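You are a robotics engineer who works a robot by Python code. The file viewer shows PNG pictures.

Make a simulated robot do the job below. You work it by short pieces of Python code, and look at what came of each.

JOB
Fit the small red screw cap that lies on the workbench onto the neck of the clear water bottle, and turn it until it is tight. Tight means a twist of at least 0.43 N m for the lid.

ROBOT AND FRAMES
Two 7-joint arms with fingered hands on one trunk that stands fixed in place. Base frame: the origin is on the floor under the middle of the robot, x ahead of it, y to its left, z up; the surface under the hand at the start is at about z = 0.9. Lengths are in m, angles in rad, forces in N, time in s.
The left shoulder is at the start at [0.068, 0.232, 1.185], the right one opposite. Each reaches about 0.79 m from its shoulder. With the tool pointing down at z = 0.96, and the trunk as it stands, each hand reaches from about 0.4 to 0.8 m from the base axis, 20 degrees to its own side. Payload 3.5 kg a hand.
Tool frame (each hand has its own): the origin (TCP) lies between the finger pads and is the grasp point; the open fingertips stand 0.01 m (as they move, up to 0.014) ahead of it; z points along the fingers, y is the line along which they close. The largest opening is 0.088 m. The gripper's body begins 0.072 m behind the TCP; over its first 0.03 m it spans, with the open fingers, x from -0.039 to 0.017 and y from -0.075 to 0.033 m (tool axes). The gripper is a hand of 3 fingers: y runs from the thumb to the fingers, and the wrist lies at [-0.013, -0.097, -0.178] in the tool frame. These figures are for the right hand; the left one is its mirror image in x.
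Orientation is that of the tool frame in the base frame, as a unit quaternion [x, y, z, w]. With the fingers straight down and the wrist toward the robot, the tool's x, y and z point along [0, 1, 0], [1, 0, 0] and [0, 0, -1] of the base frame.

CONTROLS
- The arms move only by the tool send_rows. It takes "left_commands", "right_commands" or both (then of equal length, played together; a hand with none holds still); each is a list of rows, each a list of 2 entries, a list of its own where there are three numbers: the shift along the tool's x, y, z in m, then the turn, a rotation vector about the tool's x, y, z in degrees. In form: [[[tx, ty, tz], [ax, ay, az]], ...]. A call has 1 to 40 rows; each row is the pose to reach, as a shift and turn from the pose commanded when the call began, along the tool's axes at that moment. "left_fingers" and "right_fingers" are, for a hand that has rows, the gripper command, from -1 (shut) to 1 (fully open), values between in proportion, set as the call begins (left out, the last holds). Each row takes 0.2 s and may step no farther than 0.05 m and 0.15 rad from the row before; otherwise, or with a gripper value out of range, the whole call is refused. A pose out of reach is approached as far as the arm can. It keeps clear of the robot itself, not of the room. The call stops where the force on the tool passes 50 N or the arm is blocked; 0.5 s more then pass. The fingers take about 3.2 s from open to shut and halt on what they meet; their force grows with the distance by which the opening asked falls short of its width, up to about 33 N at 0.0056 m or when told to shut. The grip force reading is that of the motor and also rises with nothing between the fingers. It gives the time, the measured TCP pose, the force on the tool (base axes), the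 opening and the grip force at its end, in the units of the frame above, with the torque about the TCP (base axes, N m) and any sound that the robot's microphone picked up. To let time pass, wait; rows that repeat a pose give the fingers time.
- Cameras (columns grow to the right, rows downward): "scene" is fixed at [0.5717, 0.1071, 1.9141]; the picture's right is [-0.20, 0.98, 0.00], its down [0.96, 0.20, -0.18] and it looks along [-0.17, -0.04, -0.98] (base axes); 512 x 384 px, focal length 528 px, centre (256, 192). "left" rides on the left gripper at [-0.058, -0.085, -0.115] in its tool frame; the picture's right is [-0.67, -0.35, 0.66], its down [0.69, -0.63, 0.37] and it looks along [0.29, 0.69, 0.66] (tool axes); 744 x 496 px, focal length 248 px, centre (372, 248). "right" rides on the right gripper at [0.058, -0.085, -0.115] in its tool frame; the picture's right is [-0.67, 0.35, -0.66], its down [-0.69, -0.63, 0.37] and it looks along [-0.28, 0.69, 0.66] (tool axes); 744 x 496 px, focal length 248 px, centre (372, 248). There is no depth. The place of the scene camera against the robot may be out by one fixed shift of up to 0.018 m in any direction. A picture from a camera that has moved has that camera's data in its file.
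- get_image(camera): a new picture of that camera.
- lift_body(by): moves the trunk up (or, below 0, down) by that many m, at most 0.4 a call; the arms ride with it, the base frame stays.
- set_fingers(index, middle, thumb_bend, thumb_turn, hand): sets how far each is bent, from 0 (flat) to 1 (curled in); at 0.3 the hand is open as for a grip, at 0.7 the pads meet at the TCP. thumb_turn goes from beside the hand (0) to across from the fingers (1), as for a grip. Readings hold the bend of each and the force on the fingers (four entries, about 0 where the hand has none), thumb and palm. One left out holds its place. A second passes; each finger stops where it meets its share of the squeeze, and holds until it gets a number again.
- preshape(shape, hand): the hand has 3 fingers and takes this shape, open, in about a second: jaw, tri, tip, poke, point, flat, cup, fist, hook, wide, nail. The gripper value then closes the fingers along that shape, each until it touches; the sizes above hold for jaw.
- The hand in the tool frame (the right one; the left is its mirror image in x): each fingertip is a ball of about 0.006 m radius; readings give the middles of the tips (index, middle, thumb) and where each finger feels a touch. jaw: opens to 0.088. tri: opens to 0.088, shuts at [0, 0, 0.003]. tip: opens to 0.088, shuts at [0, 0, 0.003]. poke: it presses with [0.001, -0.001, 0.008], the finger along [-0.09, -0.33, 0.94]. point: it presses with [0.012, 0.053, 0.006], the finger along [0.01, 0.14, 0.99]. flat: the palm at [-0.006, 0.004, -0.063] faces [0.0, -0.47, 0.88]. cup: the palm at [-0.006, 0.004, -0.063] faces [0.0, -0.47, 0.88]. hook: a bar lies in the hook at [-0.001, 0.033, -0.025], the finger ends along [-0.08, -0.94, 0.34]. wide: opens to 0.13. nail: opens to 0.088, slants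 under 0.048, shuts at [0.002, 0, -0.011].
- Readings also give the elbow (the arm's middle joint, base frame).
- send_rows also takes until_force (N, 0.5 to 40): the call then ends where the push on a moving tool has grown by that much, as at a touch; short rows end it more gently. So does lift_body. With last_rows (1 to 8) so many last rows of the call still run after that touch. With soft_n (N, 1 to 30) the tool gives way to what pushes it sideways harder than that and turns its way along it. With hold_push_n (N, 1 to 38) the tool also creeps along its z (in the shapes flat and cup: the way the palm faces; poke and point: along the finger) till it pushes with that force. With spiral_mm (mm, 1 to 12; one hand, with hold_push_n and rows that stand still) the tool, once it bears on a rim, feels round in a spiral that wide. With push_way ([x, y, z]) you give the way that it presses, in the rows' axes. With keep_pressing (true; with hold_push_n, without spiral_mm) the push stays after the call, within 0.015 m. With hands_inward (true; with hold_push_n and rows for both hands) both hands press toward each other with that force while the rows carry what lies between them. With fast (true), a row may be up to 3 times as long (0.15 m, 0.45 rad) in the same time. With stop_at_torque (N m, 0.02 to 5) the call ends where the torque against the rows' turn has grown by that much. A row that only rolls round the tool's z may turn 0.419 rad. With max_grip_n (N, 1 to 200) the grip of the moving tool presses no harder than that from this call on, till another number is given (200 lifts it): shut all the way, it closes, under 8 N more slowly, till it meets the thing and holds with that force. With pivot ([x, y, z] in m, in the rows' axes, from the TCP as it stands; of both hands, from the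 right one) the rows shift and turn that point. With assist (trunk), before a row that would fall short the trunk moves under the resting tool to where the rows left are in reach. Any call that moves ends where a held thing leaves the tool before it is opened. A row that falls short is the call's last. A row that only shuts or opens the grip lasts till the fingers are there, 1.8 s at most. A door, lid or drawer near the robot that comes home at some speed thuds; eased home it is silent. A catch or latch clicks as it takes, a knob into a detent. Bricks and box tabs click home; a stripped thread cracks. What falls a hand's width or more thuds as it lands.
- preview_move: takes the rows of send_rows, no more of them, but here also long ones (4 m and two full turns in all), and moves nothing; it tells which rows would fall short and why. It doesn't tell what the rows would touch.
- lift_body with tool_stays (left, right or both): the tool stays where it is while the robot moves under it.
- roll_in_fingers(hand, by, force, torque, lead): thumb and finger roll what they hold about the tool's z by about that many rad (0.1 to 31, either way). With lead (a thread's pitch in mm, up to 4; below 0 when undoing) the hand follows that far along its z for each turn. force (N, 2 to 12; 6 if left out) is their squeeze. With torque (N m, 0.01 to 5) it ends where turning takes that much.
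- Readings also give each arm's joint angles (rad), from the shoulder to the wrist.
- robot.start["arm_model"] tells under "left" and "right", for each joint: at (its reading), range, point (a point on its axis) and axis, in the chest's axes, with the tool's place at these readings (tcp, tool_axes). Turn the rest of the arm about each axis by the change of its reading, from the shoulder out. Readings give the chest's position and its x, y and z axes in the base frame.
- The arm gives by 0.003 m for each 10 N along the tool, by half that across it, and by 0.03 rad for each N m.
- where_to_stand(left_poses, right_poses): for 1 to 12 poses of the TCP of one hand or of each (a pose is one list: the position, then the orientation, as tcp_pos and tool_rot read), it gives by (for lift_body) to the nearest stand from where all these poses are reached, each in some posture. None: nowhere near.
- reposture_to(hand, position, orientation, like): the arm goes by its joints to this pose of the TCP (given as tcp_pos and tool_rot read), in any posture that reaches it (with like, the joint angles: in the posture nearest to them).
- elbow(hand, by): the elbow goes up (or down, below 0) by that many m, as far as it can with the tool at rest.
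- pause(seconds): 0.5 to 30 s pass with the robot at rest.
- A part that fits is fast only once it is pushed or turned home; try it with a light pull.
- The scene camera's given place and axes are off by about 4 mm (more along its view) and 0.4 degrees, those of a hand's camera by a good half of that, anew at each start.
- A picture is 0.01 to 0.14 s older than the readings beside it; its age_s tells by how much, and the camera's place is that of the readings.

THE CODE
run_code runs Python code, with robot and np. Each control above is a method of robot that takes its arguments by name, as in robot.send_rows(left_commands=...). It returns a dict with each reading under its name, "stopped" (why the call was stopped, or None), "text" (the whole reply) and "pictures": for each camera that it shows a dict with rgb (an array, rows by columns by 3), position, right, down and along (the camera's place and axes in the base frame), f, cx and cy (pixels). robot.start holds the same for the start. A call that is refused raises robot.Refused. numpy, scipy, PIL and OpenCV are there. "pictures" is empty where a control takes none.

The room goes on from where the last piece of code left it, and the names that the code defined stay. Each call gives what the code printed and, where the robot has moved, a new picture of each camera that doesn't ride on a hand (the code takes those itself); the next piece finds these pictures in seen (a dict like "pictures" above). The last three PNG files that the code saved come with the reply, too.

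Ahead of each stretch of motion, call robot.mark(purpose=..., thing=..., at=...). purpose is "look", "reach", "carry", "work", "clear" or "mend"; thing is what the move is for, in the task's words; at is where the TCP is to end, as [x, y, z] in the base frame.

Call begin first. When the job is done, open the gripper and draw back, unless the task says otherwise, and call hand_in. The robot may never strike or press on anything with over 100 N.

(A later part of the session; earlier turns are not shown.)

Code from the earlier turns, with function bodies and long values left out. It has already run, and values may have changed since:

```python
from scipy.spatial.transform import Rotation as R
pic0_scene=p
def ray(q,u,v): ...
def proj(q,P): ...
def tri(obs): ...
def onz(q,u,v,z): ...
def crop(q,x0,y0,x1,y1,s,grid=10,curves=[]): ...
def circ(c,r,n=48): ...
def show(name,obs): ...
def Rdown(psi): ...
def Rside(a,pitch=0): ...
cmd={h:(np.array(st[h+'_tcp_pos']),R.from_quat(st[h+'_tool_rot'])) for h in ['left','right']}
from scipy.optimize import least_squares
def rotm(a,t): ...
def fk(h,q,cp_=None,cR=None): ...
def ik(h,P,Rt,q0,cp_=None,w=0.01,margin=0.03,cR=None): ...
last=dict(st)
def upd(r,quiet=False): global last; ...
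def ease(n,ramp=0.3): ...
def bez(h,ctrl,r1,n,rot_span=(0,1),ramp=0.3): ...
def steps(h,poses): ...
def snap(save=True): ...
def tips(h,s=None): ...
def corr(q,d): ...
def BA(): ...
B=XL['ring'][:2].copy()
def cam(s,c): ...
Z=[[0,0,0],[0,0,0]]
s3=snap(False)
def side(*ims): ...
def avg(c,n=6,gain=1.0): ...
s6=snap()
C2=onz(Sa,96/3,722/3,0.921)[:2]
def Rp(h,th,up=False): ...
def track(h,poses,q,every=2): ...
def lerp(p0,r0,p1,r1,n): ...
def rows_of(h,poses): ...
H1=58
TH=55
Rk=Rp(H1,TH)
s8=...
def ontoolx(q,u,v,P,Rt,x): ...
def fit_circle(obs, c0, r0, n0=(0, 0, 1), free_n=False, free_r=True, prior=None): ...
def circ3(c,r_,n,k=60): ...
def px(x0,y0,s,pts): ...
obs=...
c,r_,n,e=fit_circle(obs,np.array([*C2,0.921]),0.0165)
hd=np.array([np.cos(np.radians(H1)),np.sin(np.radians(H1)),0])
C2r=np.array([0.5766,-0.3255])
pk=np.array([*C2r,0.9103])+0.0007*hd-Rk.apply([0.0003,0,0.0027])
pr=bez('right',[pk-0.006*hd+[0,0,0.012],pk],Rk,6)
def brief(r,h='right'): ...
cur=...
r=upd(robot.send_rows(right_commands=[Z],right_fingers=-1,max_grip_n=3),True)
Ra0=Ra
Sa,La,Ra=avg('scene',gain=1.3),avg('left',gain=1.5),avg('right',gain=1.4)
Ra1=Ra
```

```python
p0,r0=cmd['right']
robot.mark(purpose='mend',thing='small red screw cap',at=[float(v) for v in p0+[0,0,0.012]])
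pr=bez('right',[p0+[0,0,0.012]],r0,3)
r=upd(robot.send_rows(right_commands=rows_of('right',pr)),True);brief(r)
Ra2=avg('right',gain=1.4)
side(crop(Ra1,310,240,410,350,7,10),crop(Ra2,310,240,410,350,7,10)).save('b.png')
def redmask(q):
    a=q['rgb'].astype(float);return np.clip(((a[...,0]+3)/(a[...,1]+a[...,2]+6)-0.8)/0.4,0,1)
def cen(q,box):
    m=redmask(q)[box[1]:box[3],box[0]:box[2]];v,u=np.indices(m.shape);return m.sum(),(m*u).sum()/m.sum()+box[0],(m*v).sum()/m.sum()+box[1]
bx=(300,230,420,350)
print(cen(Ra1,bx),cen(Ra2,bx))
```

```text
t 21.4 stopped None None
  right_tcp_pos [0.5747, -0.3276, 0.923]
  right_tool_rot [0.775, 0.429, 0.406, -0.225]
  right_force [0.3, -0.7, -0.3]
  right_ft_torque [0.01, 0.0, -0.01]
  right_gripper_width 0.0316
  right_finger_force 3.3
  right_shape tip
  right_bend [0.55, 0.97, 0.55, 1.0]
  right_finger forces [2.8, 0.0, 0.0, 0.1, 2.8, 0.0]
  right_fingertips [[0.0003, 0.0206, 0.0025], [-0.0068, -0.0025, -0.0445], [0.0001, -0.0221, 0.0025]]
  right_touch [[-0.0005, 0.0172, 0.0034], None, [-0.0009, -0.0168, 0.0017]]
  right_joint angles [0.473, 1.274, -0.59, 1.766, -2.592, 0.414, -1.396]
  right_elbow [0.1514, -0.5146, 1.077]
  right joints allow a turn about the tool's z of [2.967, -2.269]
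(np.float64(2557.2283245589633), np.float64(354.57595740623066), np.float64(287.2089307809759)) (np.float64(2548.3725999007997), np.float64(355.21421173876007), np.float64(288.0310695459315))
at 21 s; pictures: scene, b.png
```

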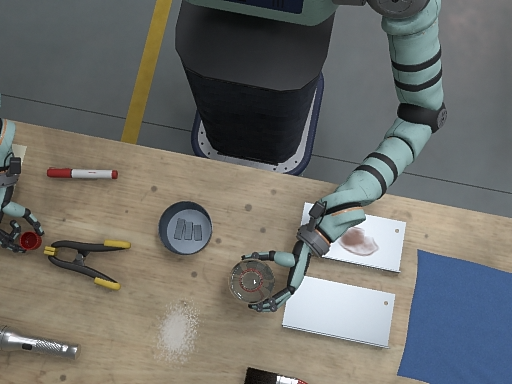

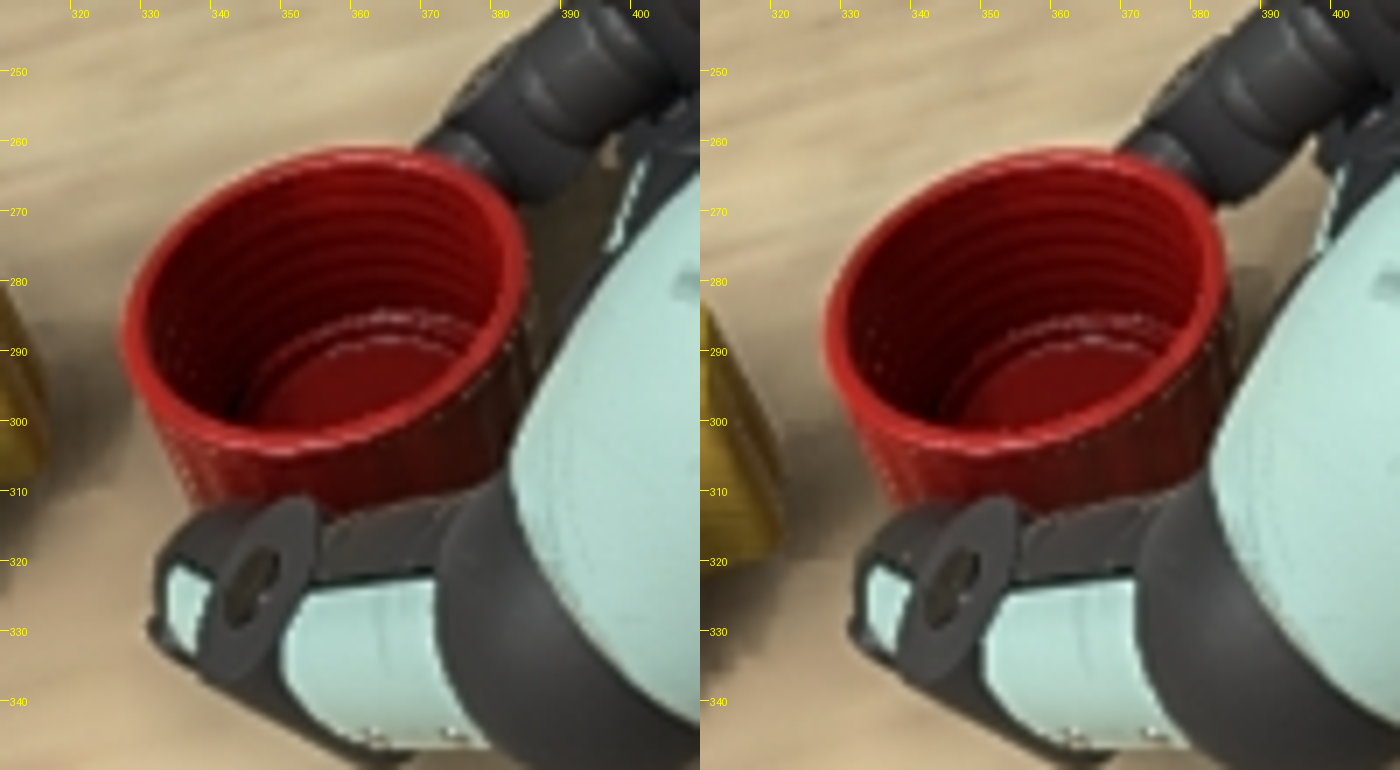

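```python
L6=cam(s6,'left');R8=cam(s8,'right')
print('lamp base',onz(R8,865/2,262/2,0.92),onz(L6,1005/2,685/2,0.92))
o,d=ray(L6,1125/2,545/2);print('elbow ray',[np.round(o+d*t,2) for t in (0.7,0.8,0.9,1.0)])
o,d=ray(L6,1425/2,660/2);print('shade ray',[np.round(o+d*t,2) for t in (0.5,0.6,0.7,0.8)])
d1=ray(L6,1307/2,632/2)[1];print('half angle',np.arccos(d@d1))
o,d=ray(R8,842/2,0);print('R ray up the post',[np.round(o+d*t,2) for t in (0.4,0.5,0.6)])
H2=25;Re=Rp(H2,TH,True)
tipT=np.array([0.0002,-0.0005,0.0022])
axT=Rk.inv().apply([0,0,1])          # cap axis in the tool, towards its open end
rimT=tipT+0.0115*axT-0.0005*Rk.inv().apply(hd)
hov=np.array([*B,1.142+0.009])-Re.apply(rimT)
p0,r0=cmd['right'];n=27
pp=bez('right',[p0+[0,0,0.2],hov+[-0.045,-0.12,0.0],hov+[-0.008,-0.015,0.06],hov],r0,n,ramp=0.25)
v=(Re*r0.inv()).as_rotvec()
if v[0]<0: v=v*(1-2*np.pi/np.linalg.norm(v))
es=list(ease(n-1,0.17))+[1.0]
pr=[(P,R.from_rotvec(v*s)*r0) for (P,_),s in zip(pp,es)]
print(v,steps('right',pr),hov)
track('right',pr,np.array(last['right_joint angles']))
print(robot.preview_move(right_commands=rows_of('right',pr))['text'])
```

```text
lamp base [ 0.9426 -0.5366  0.92  ] [ 0.9214 -0.5452  0.92  ]
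elbow ray [array([ 0.86, -0.38,  1.15]), array([ 0.92, -0.46,  1.16]), array([ 0.98, -0.54,  1.18]), array([ 1.04, -0.62,  1.19])]
shade ray [array([ 0.62, -0.28,  1.18]), array([ 0.65, -0.37,  1.2 ]), array([ 0.68, -0.46,  1.23]), array([ 0.72, -0.55,  1.25])]
half angle 0.09205843864135949
R ray up the post [array([ 0.83, -0.48,  1.09]), array([ 0.93, -0.52,  1.1 ]), array([ 1.02, -0.55,  1.11])]
[2.3525 2.0793 0.008 ] (np.float64(0.025237152143682783), 0.13777918242825443) [0.5675 0.0999 1.1614]
2 [ 0.575 -0.327  0.935] [ 0.55  1.34 -0.68  1.75 -2.38  0.39 -1.43] 0.0001 el [ 0.16 -0.52  1.1 ] wr [ 0.42 -0.41  1.03] cam [ 0.48 -0.34  1.05]
4 [ 0.574 -0.322  0.966] [ 0.66  1.4  -0.71  1.72 -1.81  0.47 -1.75] 0.0002 el [ 0.17 -0.52  1.12] wr [ 0.43 -0.42  1.07] cam [ 0.5  -0.36  1.09]
6 [ 0.571 -0.303  1.008] [ 0.72  1.4  -0.64  1.69 -1.54  0.71 -1.86] 0.0 el [ 0.18 -0.52  1.13] wr [ 0.45 -0.43  1.11] cam [ 0.52 -0.37  1.14]
8 [ 0.567 -0.272  1.047] [ 0.81  1.37 -0.62  1.66 -1.41  0.9  -1.79] 0.0 el [ 0.19 -0.51  1.14] wr [ 0.46 -0.42  1.14] cam [ 0.54 -0.36  1.17]
10 [ 0.562 -0.233  1.079] [ 0.88  1.32 -0.62  1.66 -1.32  1.01 -1.64] 0.0 el [ 0.21 -0.5   1.13] wr [ 0.47 -0.4   1.16] cam [ 0.55 -0.35  1.18]
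12 [ 0.558 -0.19   1.105] [ 0.92  1.24 -0.61  1.66 -1.23  1.04 -1.46] 0.0 el [ 0.23 -0.49  1.12] wr [ 0.48 -0.37  1.17] cam [ 0.56 -0.32  1.18]
14 [ 0.554 -0.145  1.127] [ 0.95  1.15 -0.6   1.68 -1.14  0.99 -1.24] 0.0 el [ 0.24 -0.47  1.11] wr [ 0.49 -0.33  1.16] cam [ 0.57 -0.29  1.17]
16 [ 0.551 -0.098  1.146] [ 0.96  1.04 -0.6   1.71 -1.06  0.88 -1.02] 0.0 el [ 0.26 -0.45  1.09] wr [ 0.49 -0.29  1.15] cam [ 0.58 -0.25  1.16]
18 [ 0.55  -0.05   1.162] [ 0.97  0.9  -0.61  1.74 -0.99  0.72 -0.8 ] 0.0 el [ 0.28 -0.43  1.07] wr [ 0.49 -0.24  1.14] cam [ 0.57 -0.2   1.14]
20 [ 0.551 -0.002  1.176] [ 0.98  0.75 -0.63  1.74 -0.92  0.53 -0.6 ] 0.0 el [ 0.3  -0.39  1.04] wr [ 0.48 -0.19  1.13] cam [ 0.57 -0.14  1.12]
22 [0.555 0.047 1.184] [ 0.99  0.57 -0.65  1.71 -0.84  0.34 -0.47] 0.0 el [ 0.31 -0.34  1.02] wr [ 0.48 -0.13  1.11] cam [ 0.56 -0.08  1.1 ]
24 [0.562 0.085 1.18 ] [ 0.96  0.35 -0.61  1.63 -0.79  0.25 -0.45] 0.0 el [ 0.3  -0.28  0.99] wr [ 0.47 -0.07  1.09] cam [ 0.55 -0.03  1.07]
26 [0.567 0.099 1.164] [ 0.91  0.24 -0.56  1.57 -0.79  0.28 -0.51] 0.0 el [ 0.29 -0.25  0.97] wr [ 0.47 -0.05  1.07] cam [ 0.55 -0.    1.05]
27 [0.568 0.1   1.161] [ 0.9   0.23 -0.56  1.57 -0.8   0.28 -0.52] 0.0 el [ 0.29 -0.25  0.97] wr [ 0.47 -0.05  1.07] cam [ 0.55 -0.    1.05]
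every row is in reach
right fingertips at the last pose, as now bent (base frame): [[0.56, 0.121, 1.161], [0.532, 0.081, 1.14], [0.578, 0.082, 1.161]]
at 21 s; pictures: scene
```

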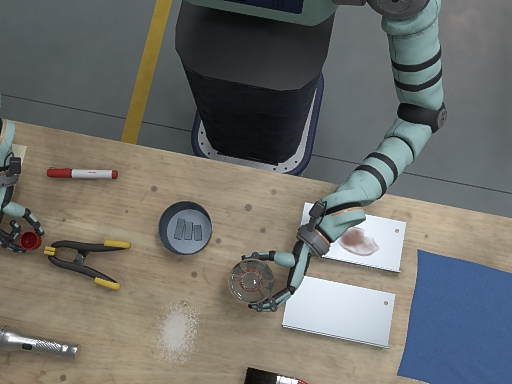

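```python
pp=bez('right',[p0+[-0.01,0,0.10],hov+[-0.07,-0.13,-0.01],hov+[-0.008,-0.018,0.06],hov],r0,n,ramp=0.25)
pr=[(P,R.from_rotvec(v*s)*r0) for (P,_),s in zip(pp,es)]
track('right',pr,np.array(last['right_joint angles']),3)
pv=robot.preview_move(right_commands=rows_of('right',pr))['text'];print(pv)
if 'every row' in pv:
    robot.mark(purpose='carry',thing='small red screw cap',at=[float(a) for a in hov-[0,0,0.022]])
    r=upd(robot.send_rows(right_commands=rows_of('right',pr)));print(hov,Re.as_quat())
    s9=snap()
```

```text
3 [ 0.571 -0.322  0.946] [ 0.61  1.39 -0.73  1.76 -2.15  0.39 -1.52] 0.0002 el [ 0.16 -0.52  1.11] wr [ 0.42 -0.42  1.05] cam [ 0.48 -0.35  1.07]
6 [ 0.561 -0.285  0.994] [ 0.71  1.4  -0.67  1.76 -1.62  0.65 -1.74] 0.0 el [ 0.17 -0.52  1.13] wr [ 0.44 -0.41  1.1 ] cam [ 0.51 -0.35  1.12]
9 [ 0.551 -0.229  1.039] [ 0.8   1.33 -0.64  1.75 -1.43  0.86 -1.61] 0.0 el [ 0.2  -0.51  1.12] wr [ 0.45 -0.38  1.13] cam [ 0.53 -0.33  1.15]
12 [ 0.544 -0.168  1.078] [ 0.86  1.22 -0.62  1.75 -1.28  0.94 -1.38] 0.0 el [ 0.22 -0.49  1.11] wr [ 0.47 -0.35  1.14] cam [ 0.55 -0.3   1.16]
15 [ 0.539 -0.105  1.114] [ 0.9   1.07 -0.6   1.77 -1.15  0.87 -1.09] 0.0 el [ 0.25 -0.46  1.08] wr [ 0.48 -0.3   1.14] cam [ 0.56 -0.25  1.14]
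18 [ 0.54  -0.04   1.146] [ 0.93  0.88 -0.61  1.78 -1.04  0.69 -0.77] 0.0 el [ 0.27 -0.42  1.05] wr [ 0.48 -0.23  1.13] cam [ 0.56 -0.19  1.12]
21 [0.546 0.027 1.173] [ 0.96  0.65 -0.64  1.75 -0.93  0.42 -0.5 ] 0.0 el [ 0.3  -0.36  1.02] wr [ 0.47 -0.15  1.11] cam [ 0.56 -0.11  1.1 ]
24 [0.561 0.085 1.179] [ 0.95  0.35 -0.6   1.64 -0.84  0.26 -0.42] 0.0 el [ 0.3  -0.28  0.99] wr [ 0.47 -0.07  1.09] cam [ 0.55 -0.03  1.07]
27 [0.568 0.1   1.161] [ 0.9   0.22 -0.55  1.57 -0.84  0.29 -0.49] 0.0 el [ 0.29 -0.25  0.96] wr [ 0.47 -0.05  1.07] cam [ 0.55 -0.    1.05]
every row is in reach
right fingertips at the last pose, as now bent (base frame): [[0.56, 0.121, 1.161], [0.532, 0.081, 1.14], [0.578, 0.082, 1.161]]
clock: 27.9
left_tcp_pos: [0.5704, 0.0959, 1.006]
left_tool_rot: [0.405, 0.58, -0.405, 0.579]
left_force: [0.2, 0.0, 0.4]
left_ft_torque: [-0.03, -0.04, 0.06]
left_gripper_width: 0.0673
left_finger_force: 15.8
left_shape: wide
left_bend: [0.4, 0.4, 0.41, 0.99]
left_finger forces: [9.2, 5.4, 0.0, 0.1, 15.0, 0.0]
left_fingertips: [[-0.0048, 0.0389, 0.004], [0.0086, 0.0393, 0.0044], [0.0, -0.0392, 0.0021]]
left_touch: [[-0.0053, 0.0357, 0.0021], [0.0093, 0.0361, 0.0033], [0.0003, -0.035, 0.0036]]
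left_joint angles: [0.431, 0.503, -0.318, 1.862, 0.717, -0.422, 1.679]
left_elbow: [0.1742, 0.3671, 0.916]
right_tcp_pos: [0.5671, 0.0997, 1.1588]
right_tool_rot: [-0.104, 0.452, 0.193, 0.865]
right_force: [0.2, -0.4, 0.5]
right_ft_torque: [0.01, 0.0, -0.04]
right_gripper_width: 0.0301
right_finger_force: 2.4
right_shape: tip
right_bend: [0.55, 0.97, 0.57, 1.0]
right_finger forces: [2.8, 0.0, 0.0, 0.0, 2.8, 0.0]
right_fingertips: [[0.0003, 0.0206, 0.0025], [-0.0068, -0.0025, -0.0445], [-0.0013, -0.0219, 0.003]]
right_touch: [[0.0001, 0.0174, 0.0044], -, [-0.0008, -0.0169, 0.0017]]
right_joint angles: [0.915, 0.262, -0.6, 1.581, -0.663, 0.255, -0.607]
right_elbow: [0.2916, -0.2634, 0.9743]
right joints allow a turn about the tool's z of: [1.396, -4.189]
trunk travel left (down, up): [-0.242, 0.213]
chest position: [0.0104, 0.0009, 1.1651]
chest axes: [[0.9923, 0.0, -0.1238], [0.0, 1.0, -0.0005], [0.1238, 0.0005, 0.9923]]
[0.5675 0.0999 1.1614] [-0.0999  0.4508  0.192   0.866 ]
at 28 s; pictures: scene, left.png, right.png, scene.png
```

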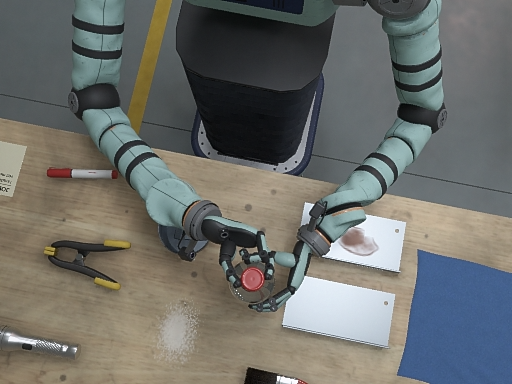

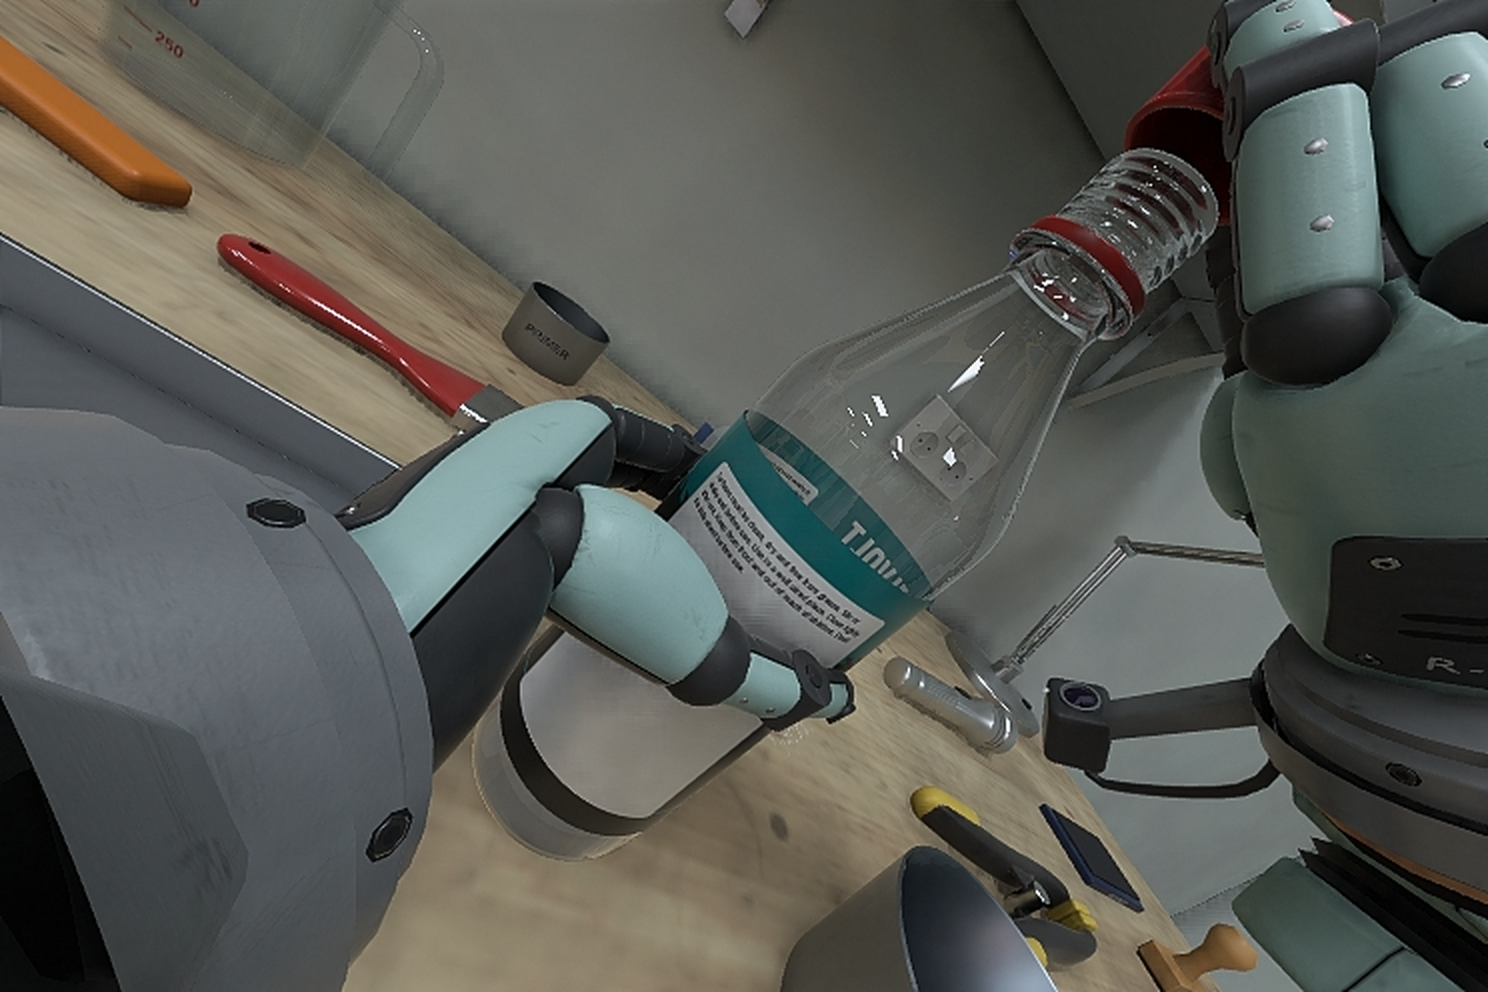

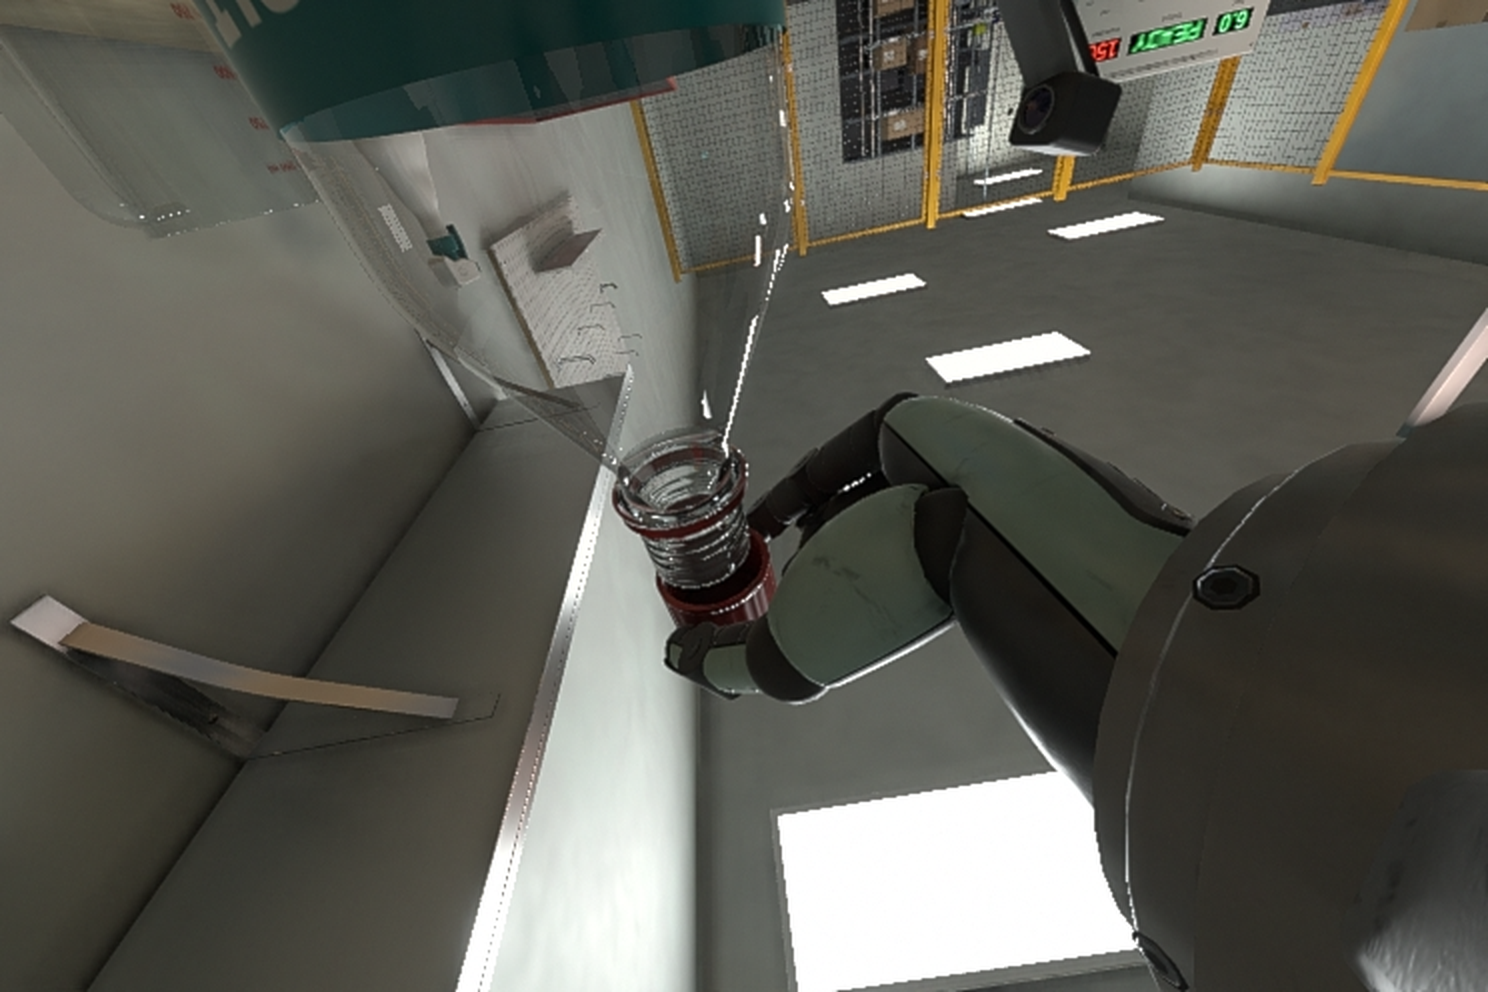

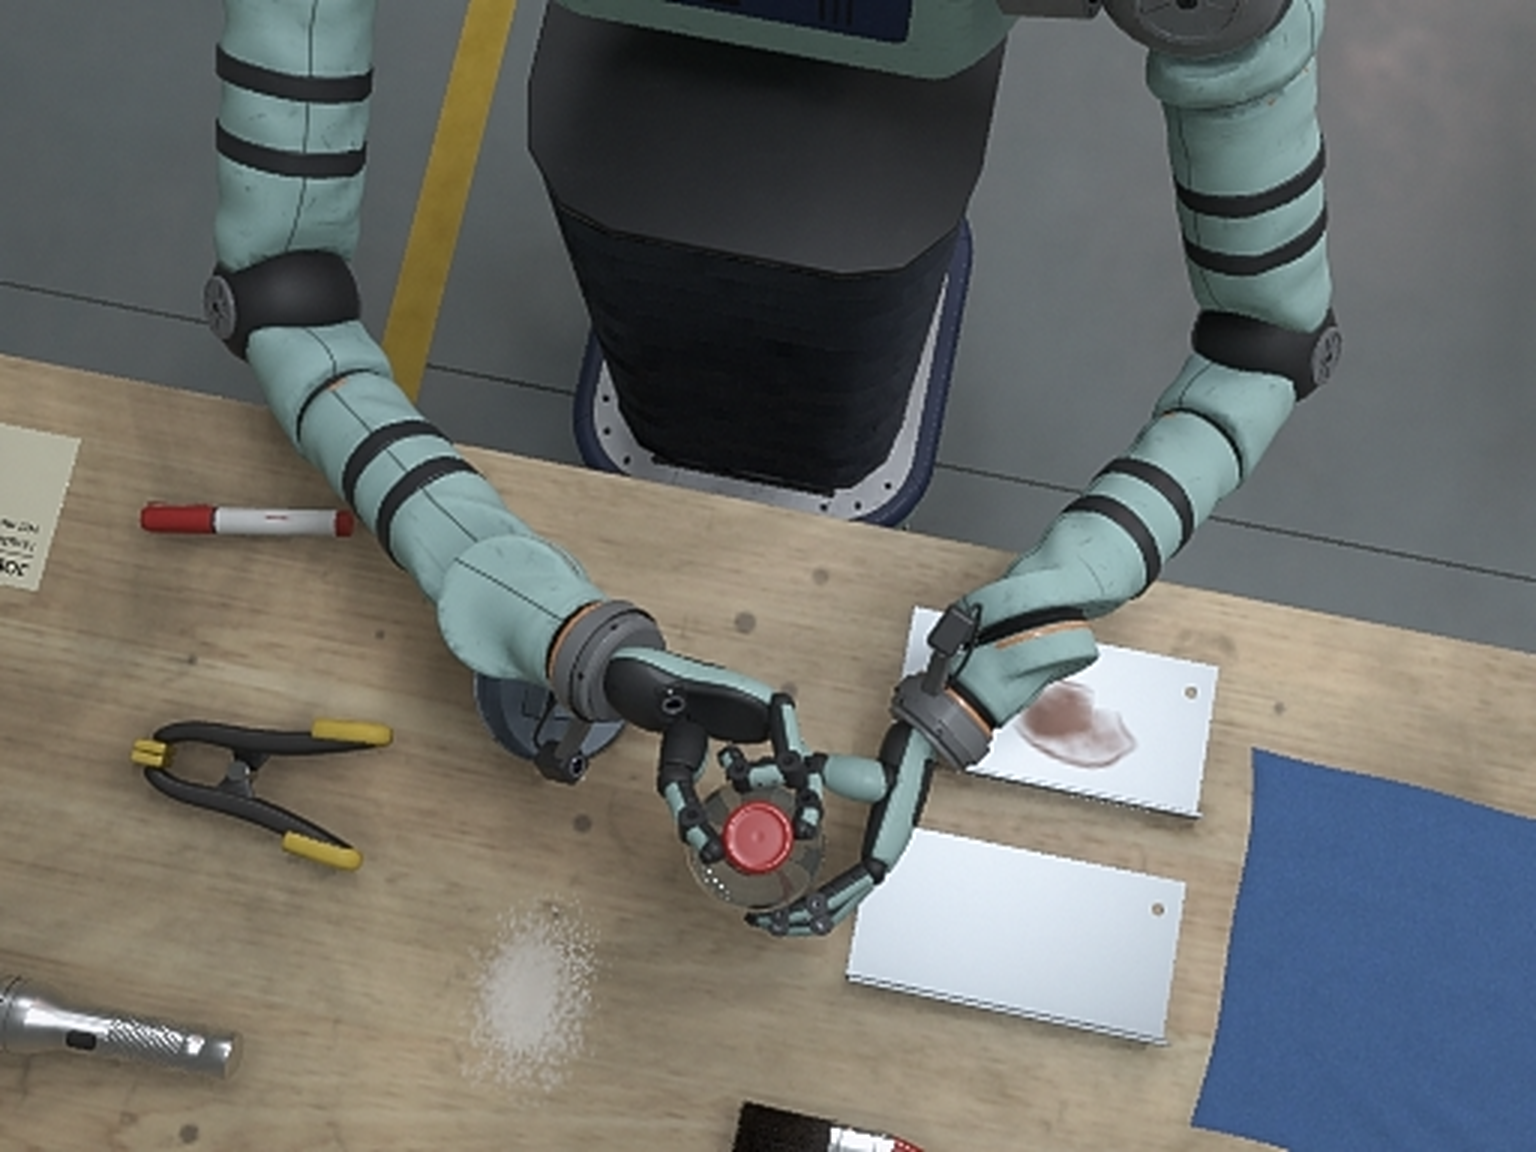

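```python
Sa,La,Ra=avg('scene',gain=1.15),avg('left',gain=1.5),avg('right',gain=1.7)
P,Rt=cmd['right']; rim=P+Rt.apply(rimT); ax=Rt.apply(axT); print(rim,ax)
N=np.array([0.5694,0.0990])
def curves(rim,ax,N): return [(circ3(rim,0.0168,ax),'cyan'),(circ3(rim-0.0205*ax,0.0168,ax),'blue'),(circ([*N,1.1415],0.0135),'yellow'),(circ([*N,1.1214],0.0168),'lime'),(circ([*N,1.042],0.0365,90),'magenta')]
cur=curves(rim,ax,N)
side(crop(Sa,222,250,282,310,13,5),crop(Sa,222,250,282,310,13,5,curves=cur)).save('a.png')
crop(Ra,295,205,405,330,10,10,curves=cur).save('b.png')
crop(La,495,10,645,175,8,10,curves=cur).save('c.png')
```

```text
[0.5686 0.0998 1.1484] [-0.0016 -0.0068 -1.    ]
at 28 s; pictures: a.png, b.png, c.png
```

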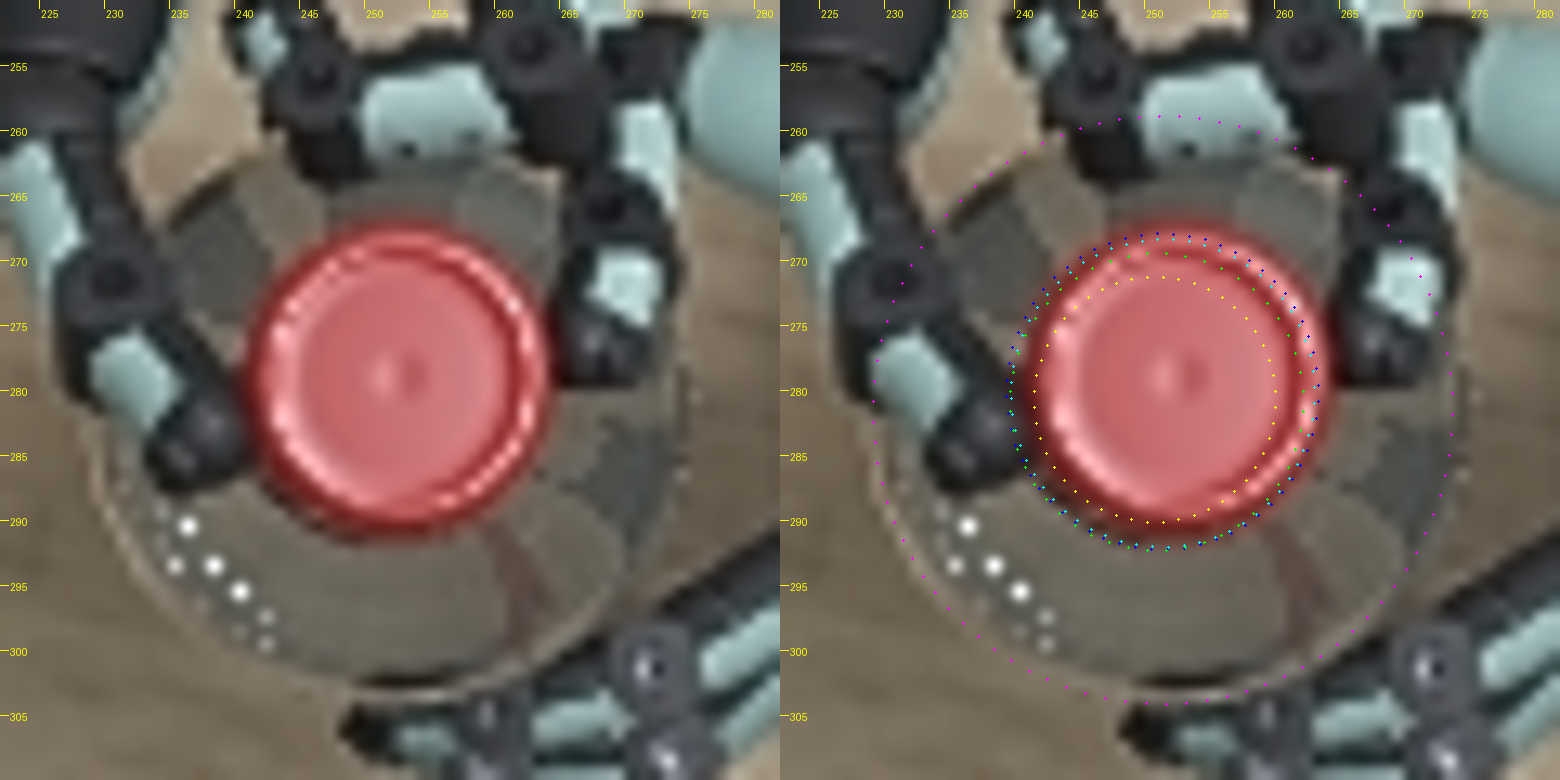

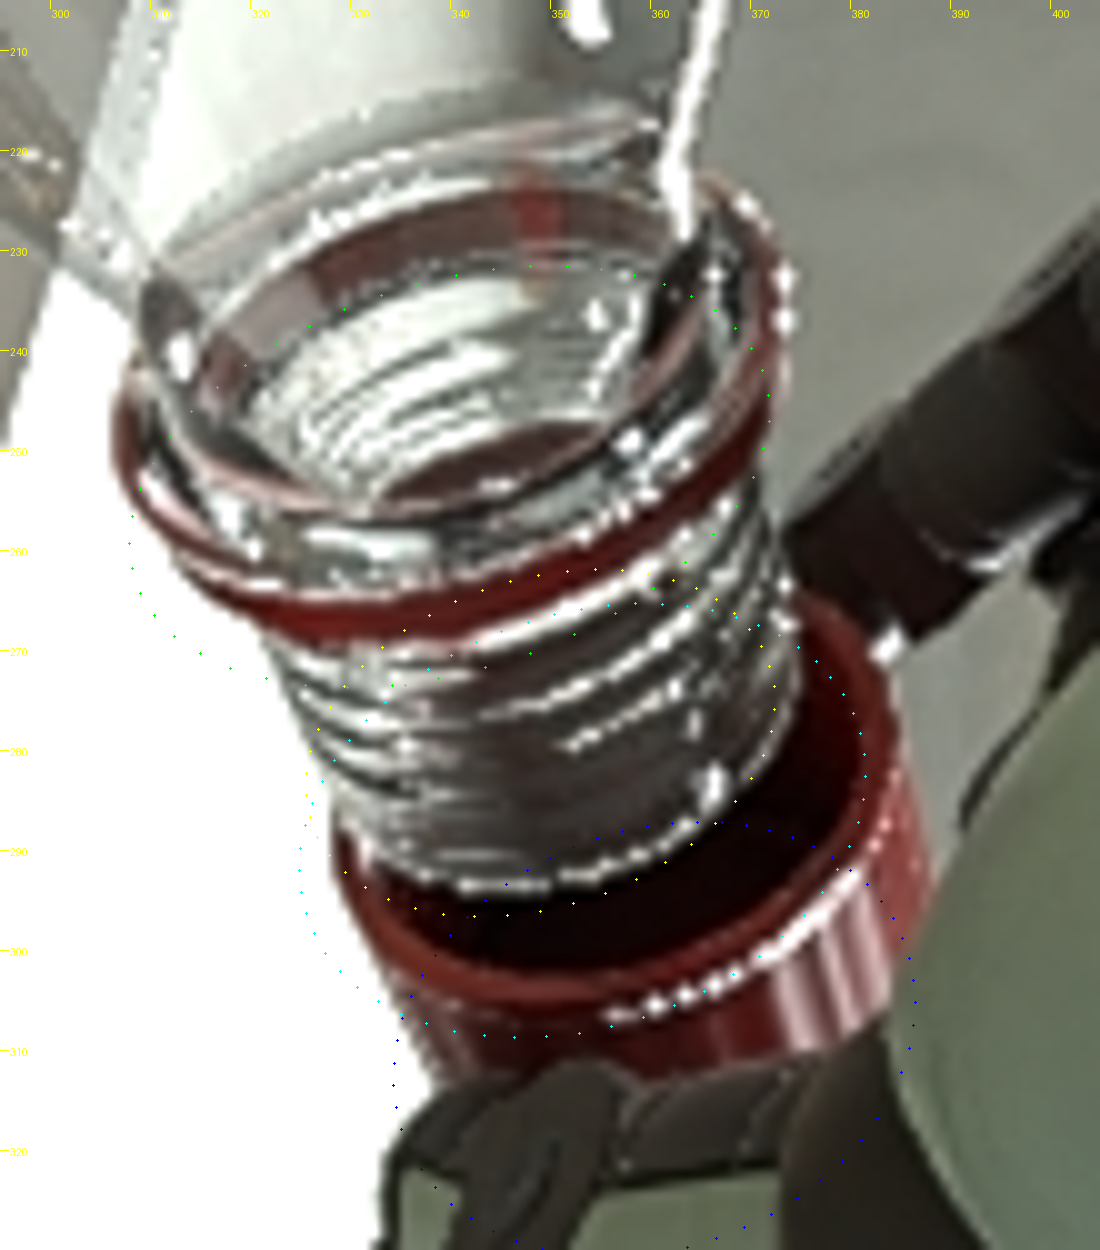

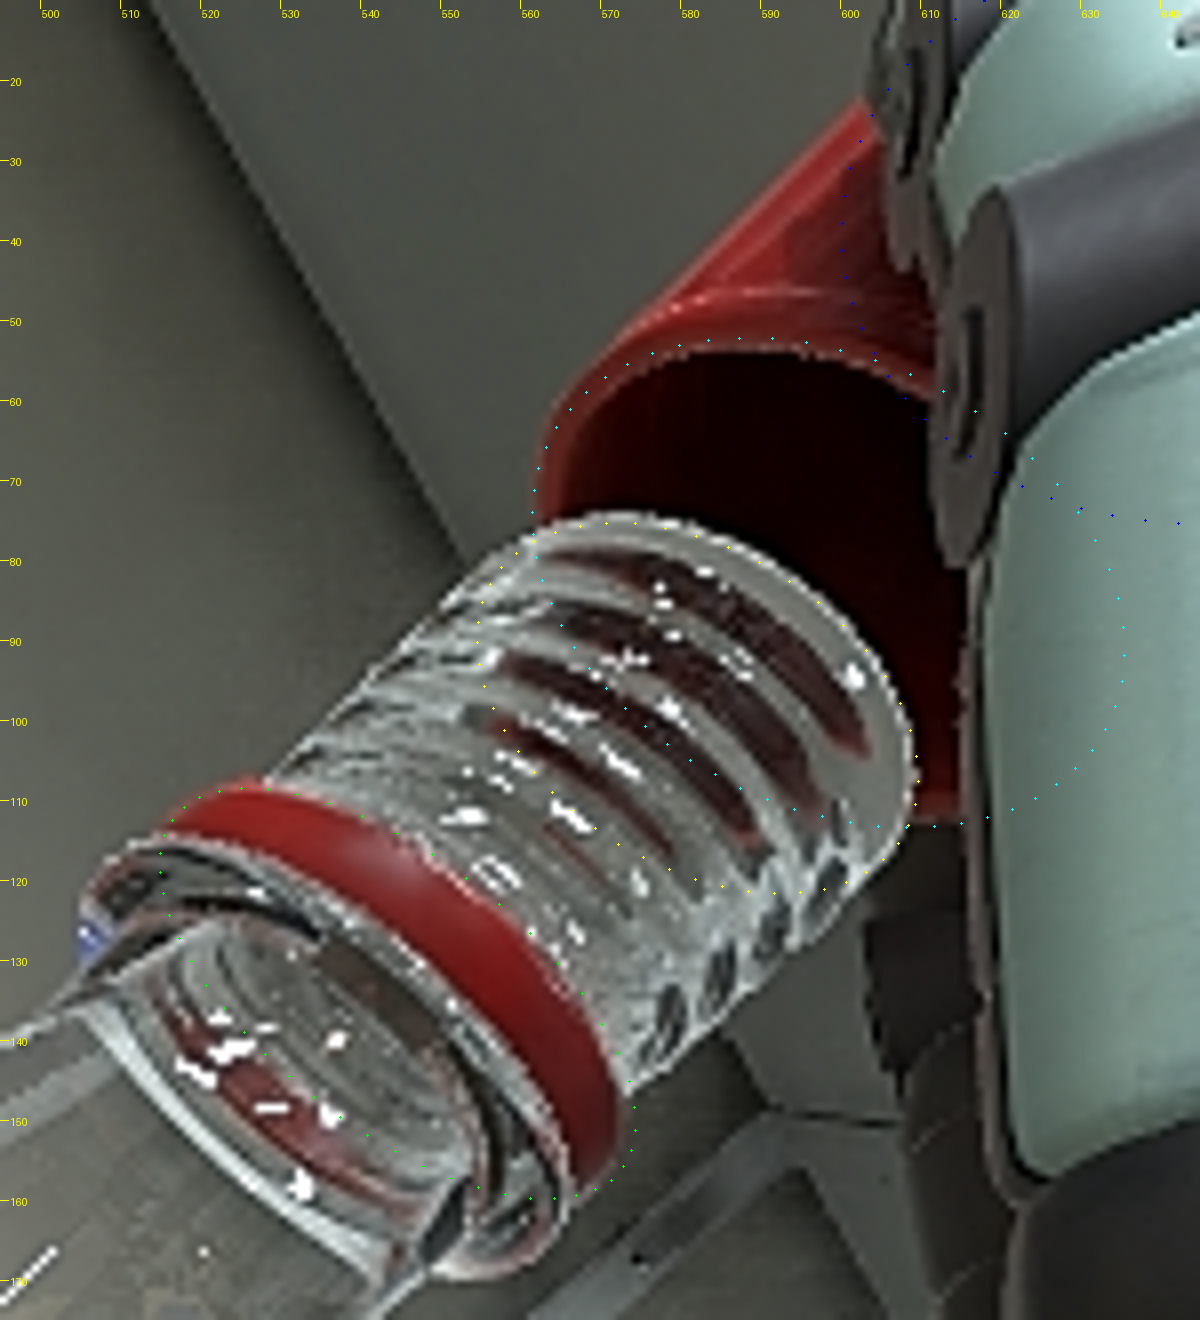

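```python
capR=px(295,205,10,[(331,850),(345,905),(385,968),(440,1003),(520,1020),(620,1013),(720,980),(800,932),(855,880),(888,815),(897,740),(880,668),(840,615),(805,592)])
capL=px(495,10,8,[(535,505),(540,440),(562,385),(610,335),(680,303),(760,290),(850,299),(920,322),(925,825),(955,822)])
nkR=px(295,205,10,[(365,852),(420,882),(500,894),(600,878),(690,835),(760,770),(792,705),(798,650)])
nkL=px(495,10,8,[(530,535),(570,516),(620,511),(700,528),(780,568),(850,625),(895,690),(914,755),(905,825),(880,858)])
rgR=px(295,205,10,[(215,600),(280,638),(370,648),(470,640),(570,603),(660,553),(735,485),(772,420)])
rgL=px(495,10,8,[(185,800),(245,779),(330,795),(420,840),(500,905),(570,990),(612,1070),(622,1130),(603,1172)])
cc,rc,nc,e=fit_circle([(Ra,capR),(La,capL)],rim,0.0168);print('cap',cc,rc,e)
cc2,rc2,nc,e=fit_circle([(Ra,capR),(La,capL)],rim,0.0168,free_n=True);print('cap',cc2,rc2,nc,e)
cn,rn,_,e=fit_circle([(Ra,nkR),(La,nkL)],np.array([*N,1.1415]),0.0135);print('neck',cn,rn,e)
cg,rg_,_,e=fit_circle([(Ra,rgR),(La,rgL)],np.array([*N,1.1215]),0.0168);print('ring',cg,rg_,e)
print('cap-neck',cc-cn)
# scene: ring centre earlier, cap centre now
def ringfit(q,c0,r0):
    import scipy.ndimage as ni
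    a=q['rgb'].astype(float);m=a[...,0]-0.5*(a[...,1]+a[...,2]);t=np.linspace(0,2*np.pi,120,endpoint=False);rr=np.linspace(r0-3.5,r0+3.5,29)
    pr_=ni.map_coordinates(m,[c0[1]-.5+np.outer(np.sin(t),rr),c0[0]-.5+np.outer(np.cos(t),rr)],order=1)
    w=np.clip(pr_-0.5*(pr_.max(1)+pr_.min(1))[:,None],0,None);rad=(w*rr).sum(1)/w.sum(1)
    x=np.linalg.lstsq(np.c_[np.cos(t),np.sin(t),t*0+1],rad,rcond=None)[0];return np.array(c0)+x[:2],x[2]
for nm,q in [('start',pic0_scene),('s3',s3['scene']),('s6',s6['scene']),('s8',s8['scene'])]: print(nm,ringfit(q,(251.7,280.6),10.5))
print('cap top by scene',onz(Sa,252.6,279.0,1.169),'neck by scene',onz(Sa,*ringfit(s8['scene'],(251.7,280.6),10.5)[0],1.121),'body',onz(Sa,251.85,281.0,1.055))
cur=[(circ3(cc,rc,[0,0,1]),'cyan'),(circ3(cc+[0,0,0.01],rc,[0,0,1]),'blue'),(circ3(cc+[0,0,0.02],rc,[0,0,1]),'blue'),(circ(cn,rn),'yellow'),(circ(cg,rg_),'lime')]
crop(Ra,295,205,405,330,9,10,curves=cur).save('b.png')
crop(La,495,0,700,175,6,10,curves=cur).save('c.png')
side(crop(Ra2,310,240,410,350,7,10),crop(Ra,310,240,410,350,7,10)).save('a.png')
```

```text
cap [0.5666 0.1013 1.1482] 0.0175261842969819 0.44958855120900926
cap [0.5666 0.1014 1.1482] 0.01755707448437335 [-0.0124 -0.0002  0.9999] 0.42960072746803873
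neck [0.5684 0.1001 1.1407] 0.013701354363117813 0.3115144802342489
ring [0.5683 0.1005 1.1208] 0.01640156803112666 0.3586866012417109
cap-neck [-0.0017  0.0013  0.0075]
start (array([251.6252, 280.8676]), np.float64(11.193498218213819))
s3 (array([251.6923, 280.6891]), np.float64(10.953043705773458))
s6 (array([251.6427, 280.7596]), np.float64(10.970257985091768))
s8 (array([250.9258, 280.3759]), np.float64(10.921970693412415))
cap top by scene [0.5668 0.1012 1.169 ] neck by scene [0.5687 0.0987 1.121 ] body [0.5687 0.0996 1.055 ]
at 28 s; pictures: b.png, c.png, a.png
```

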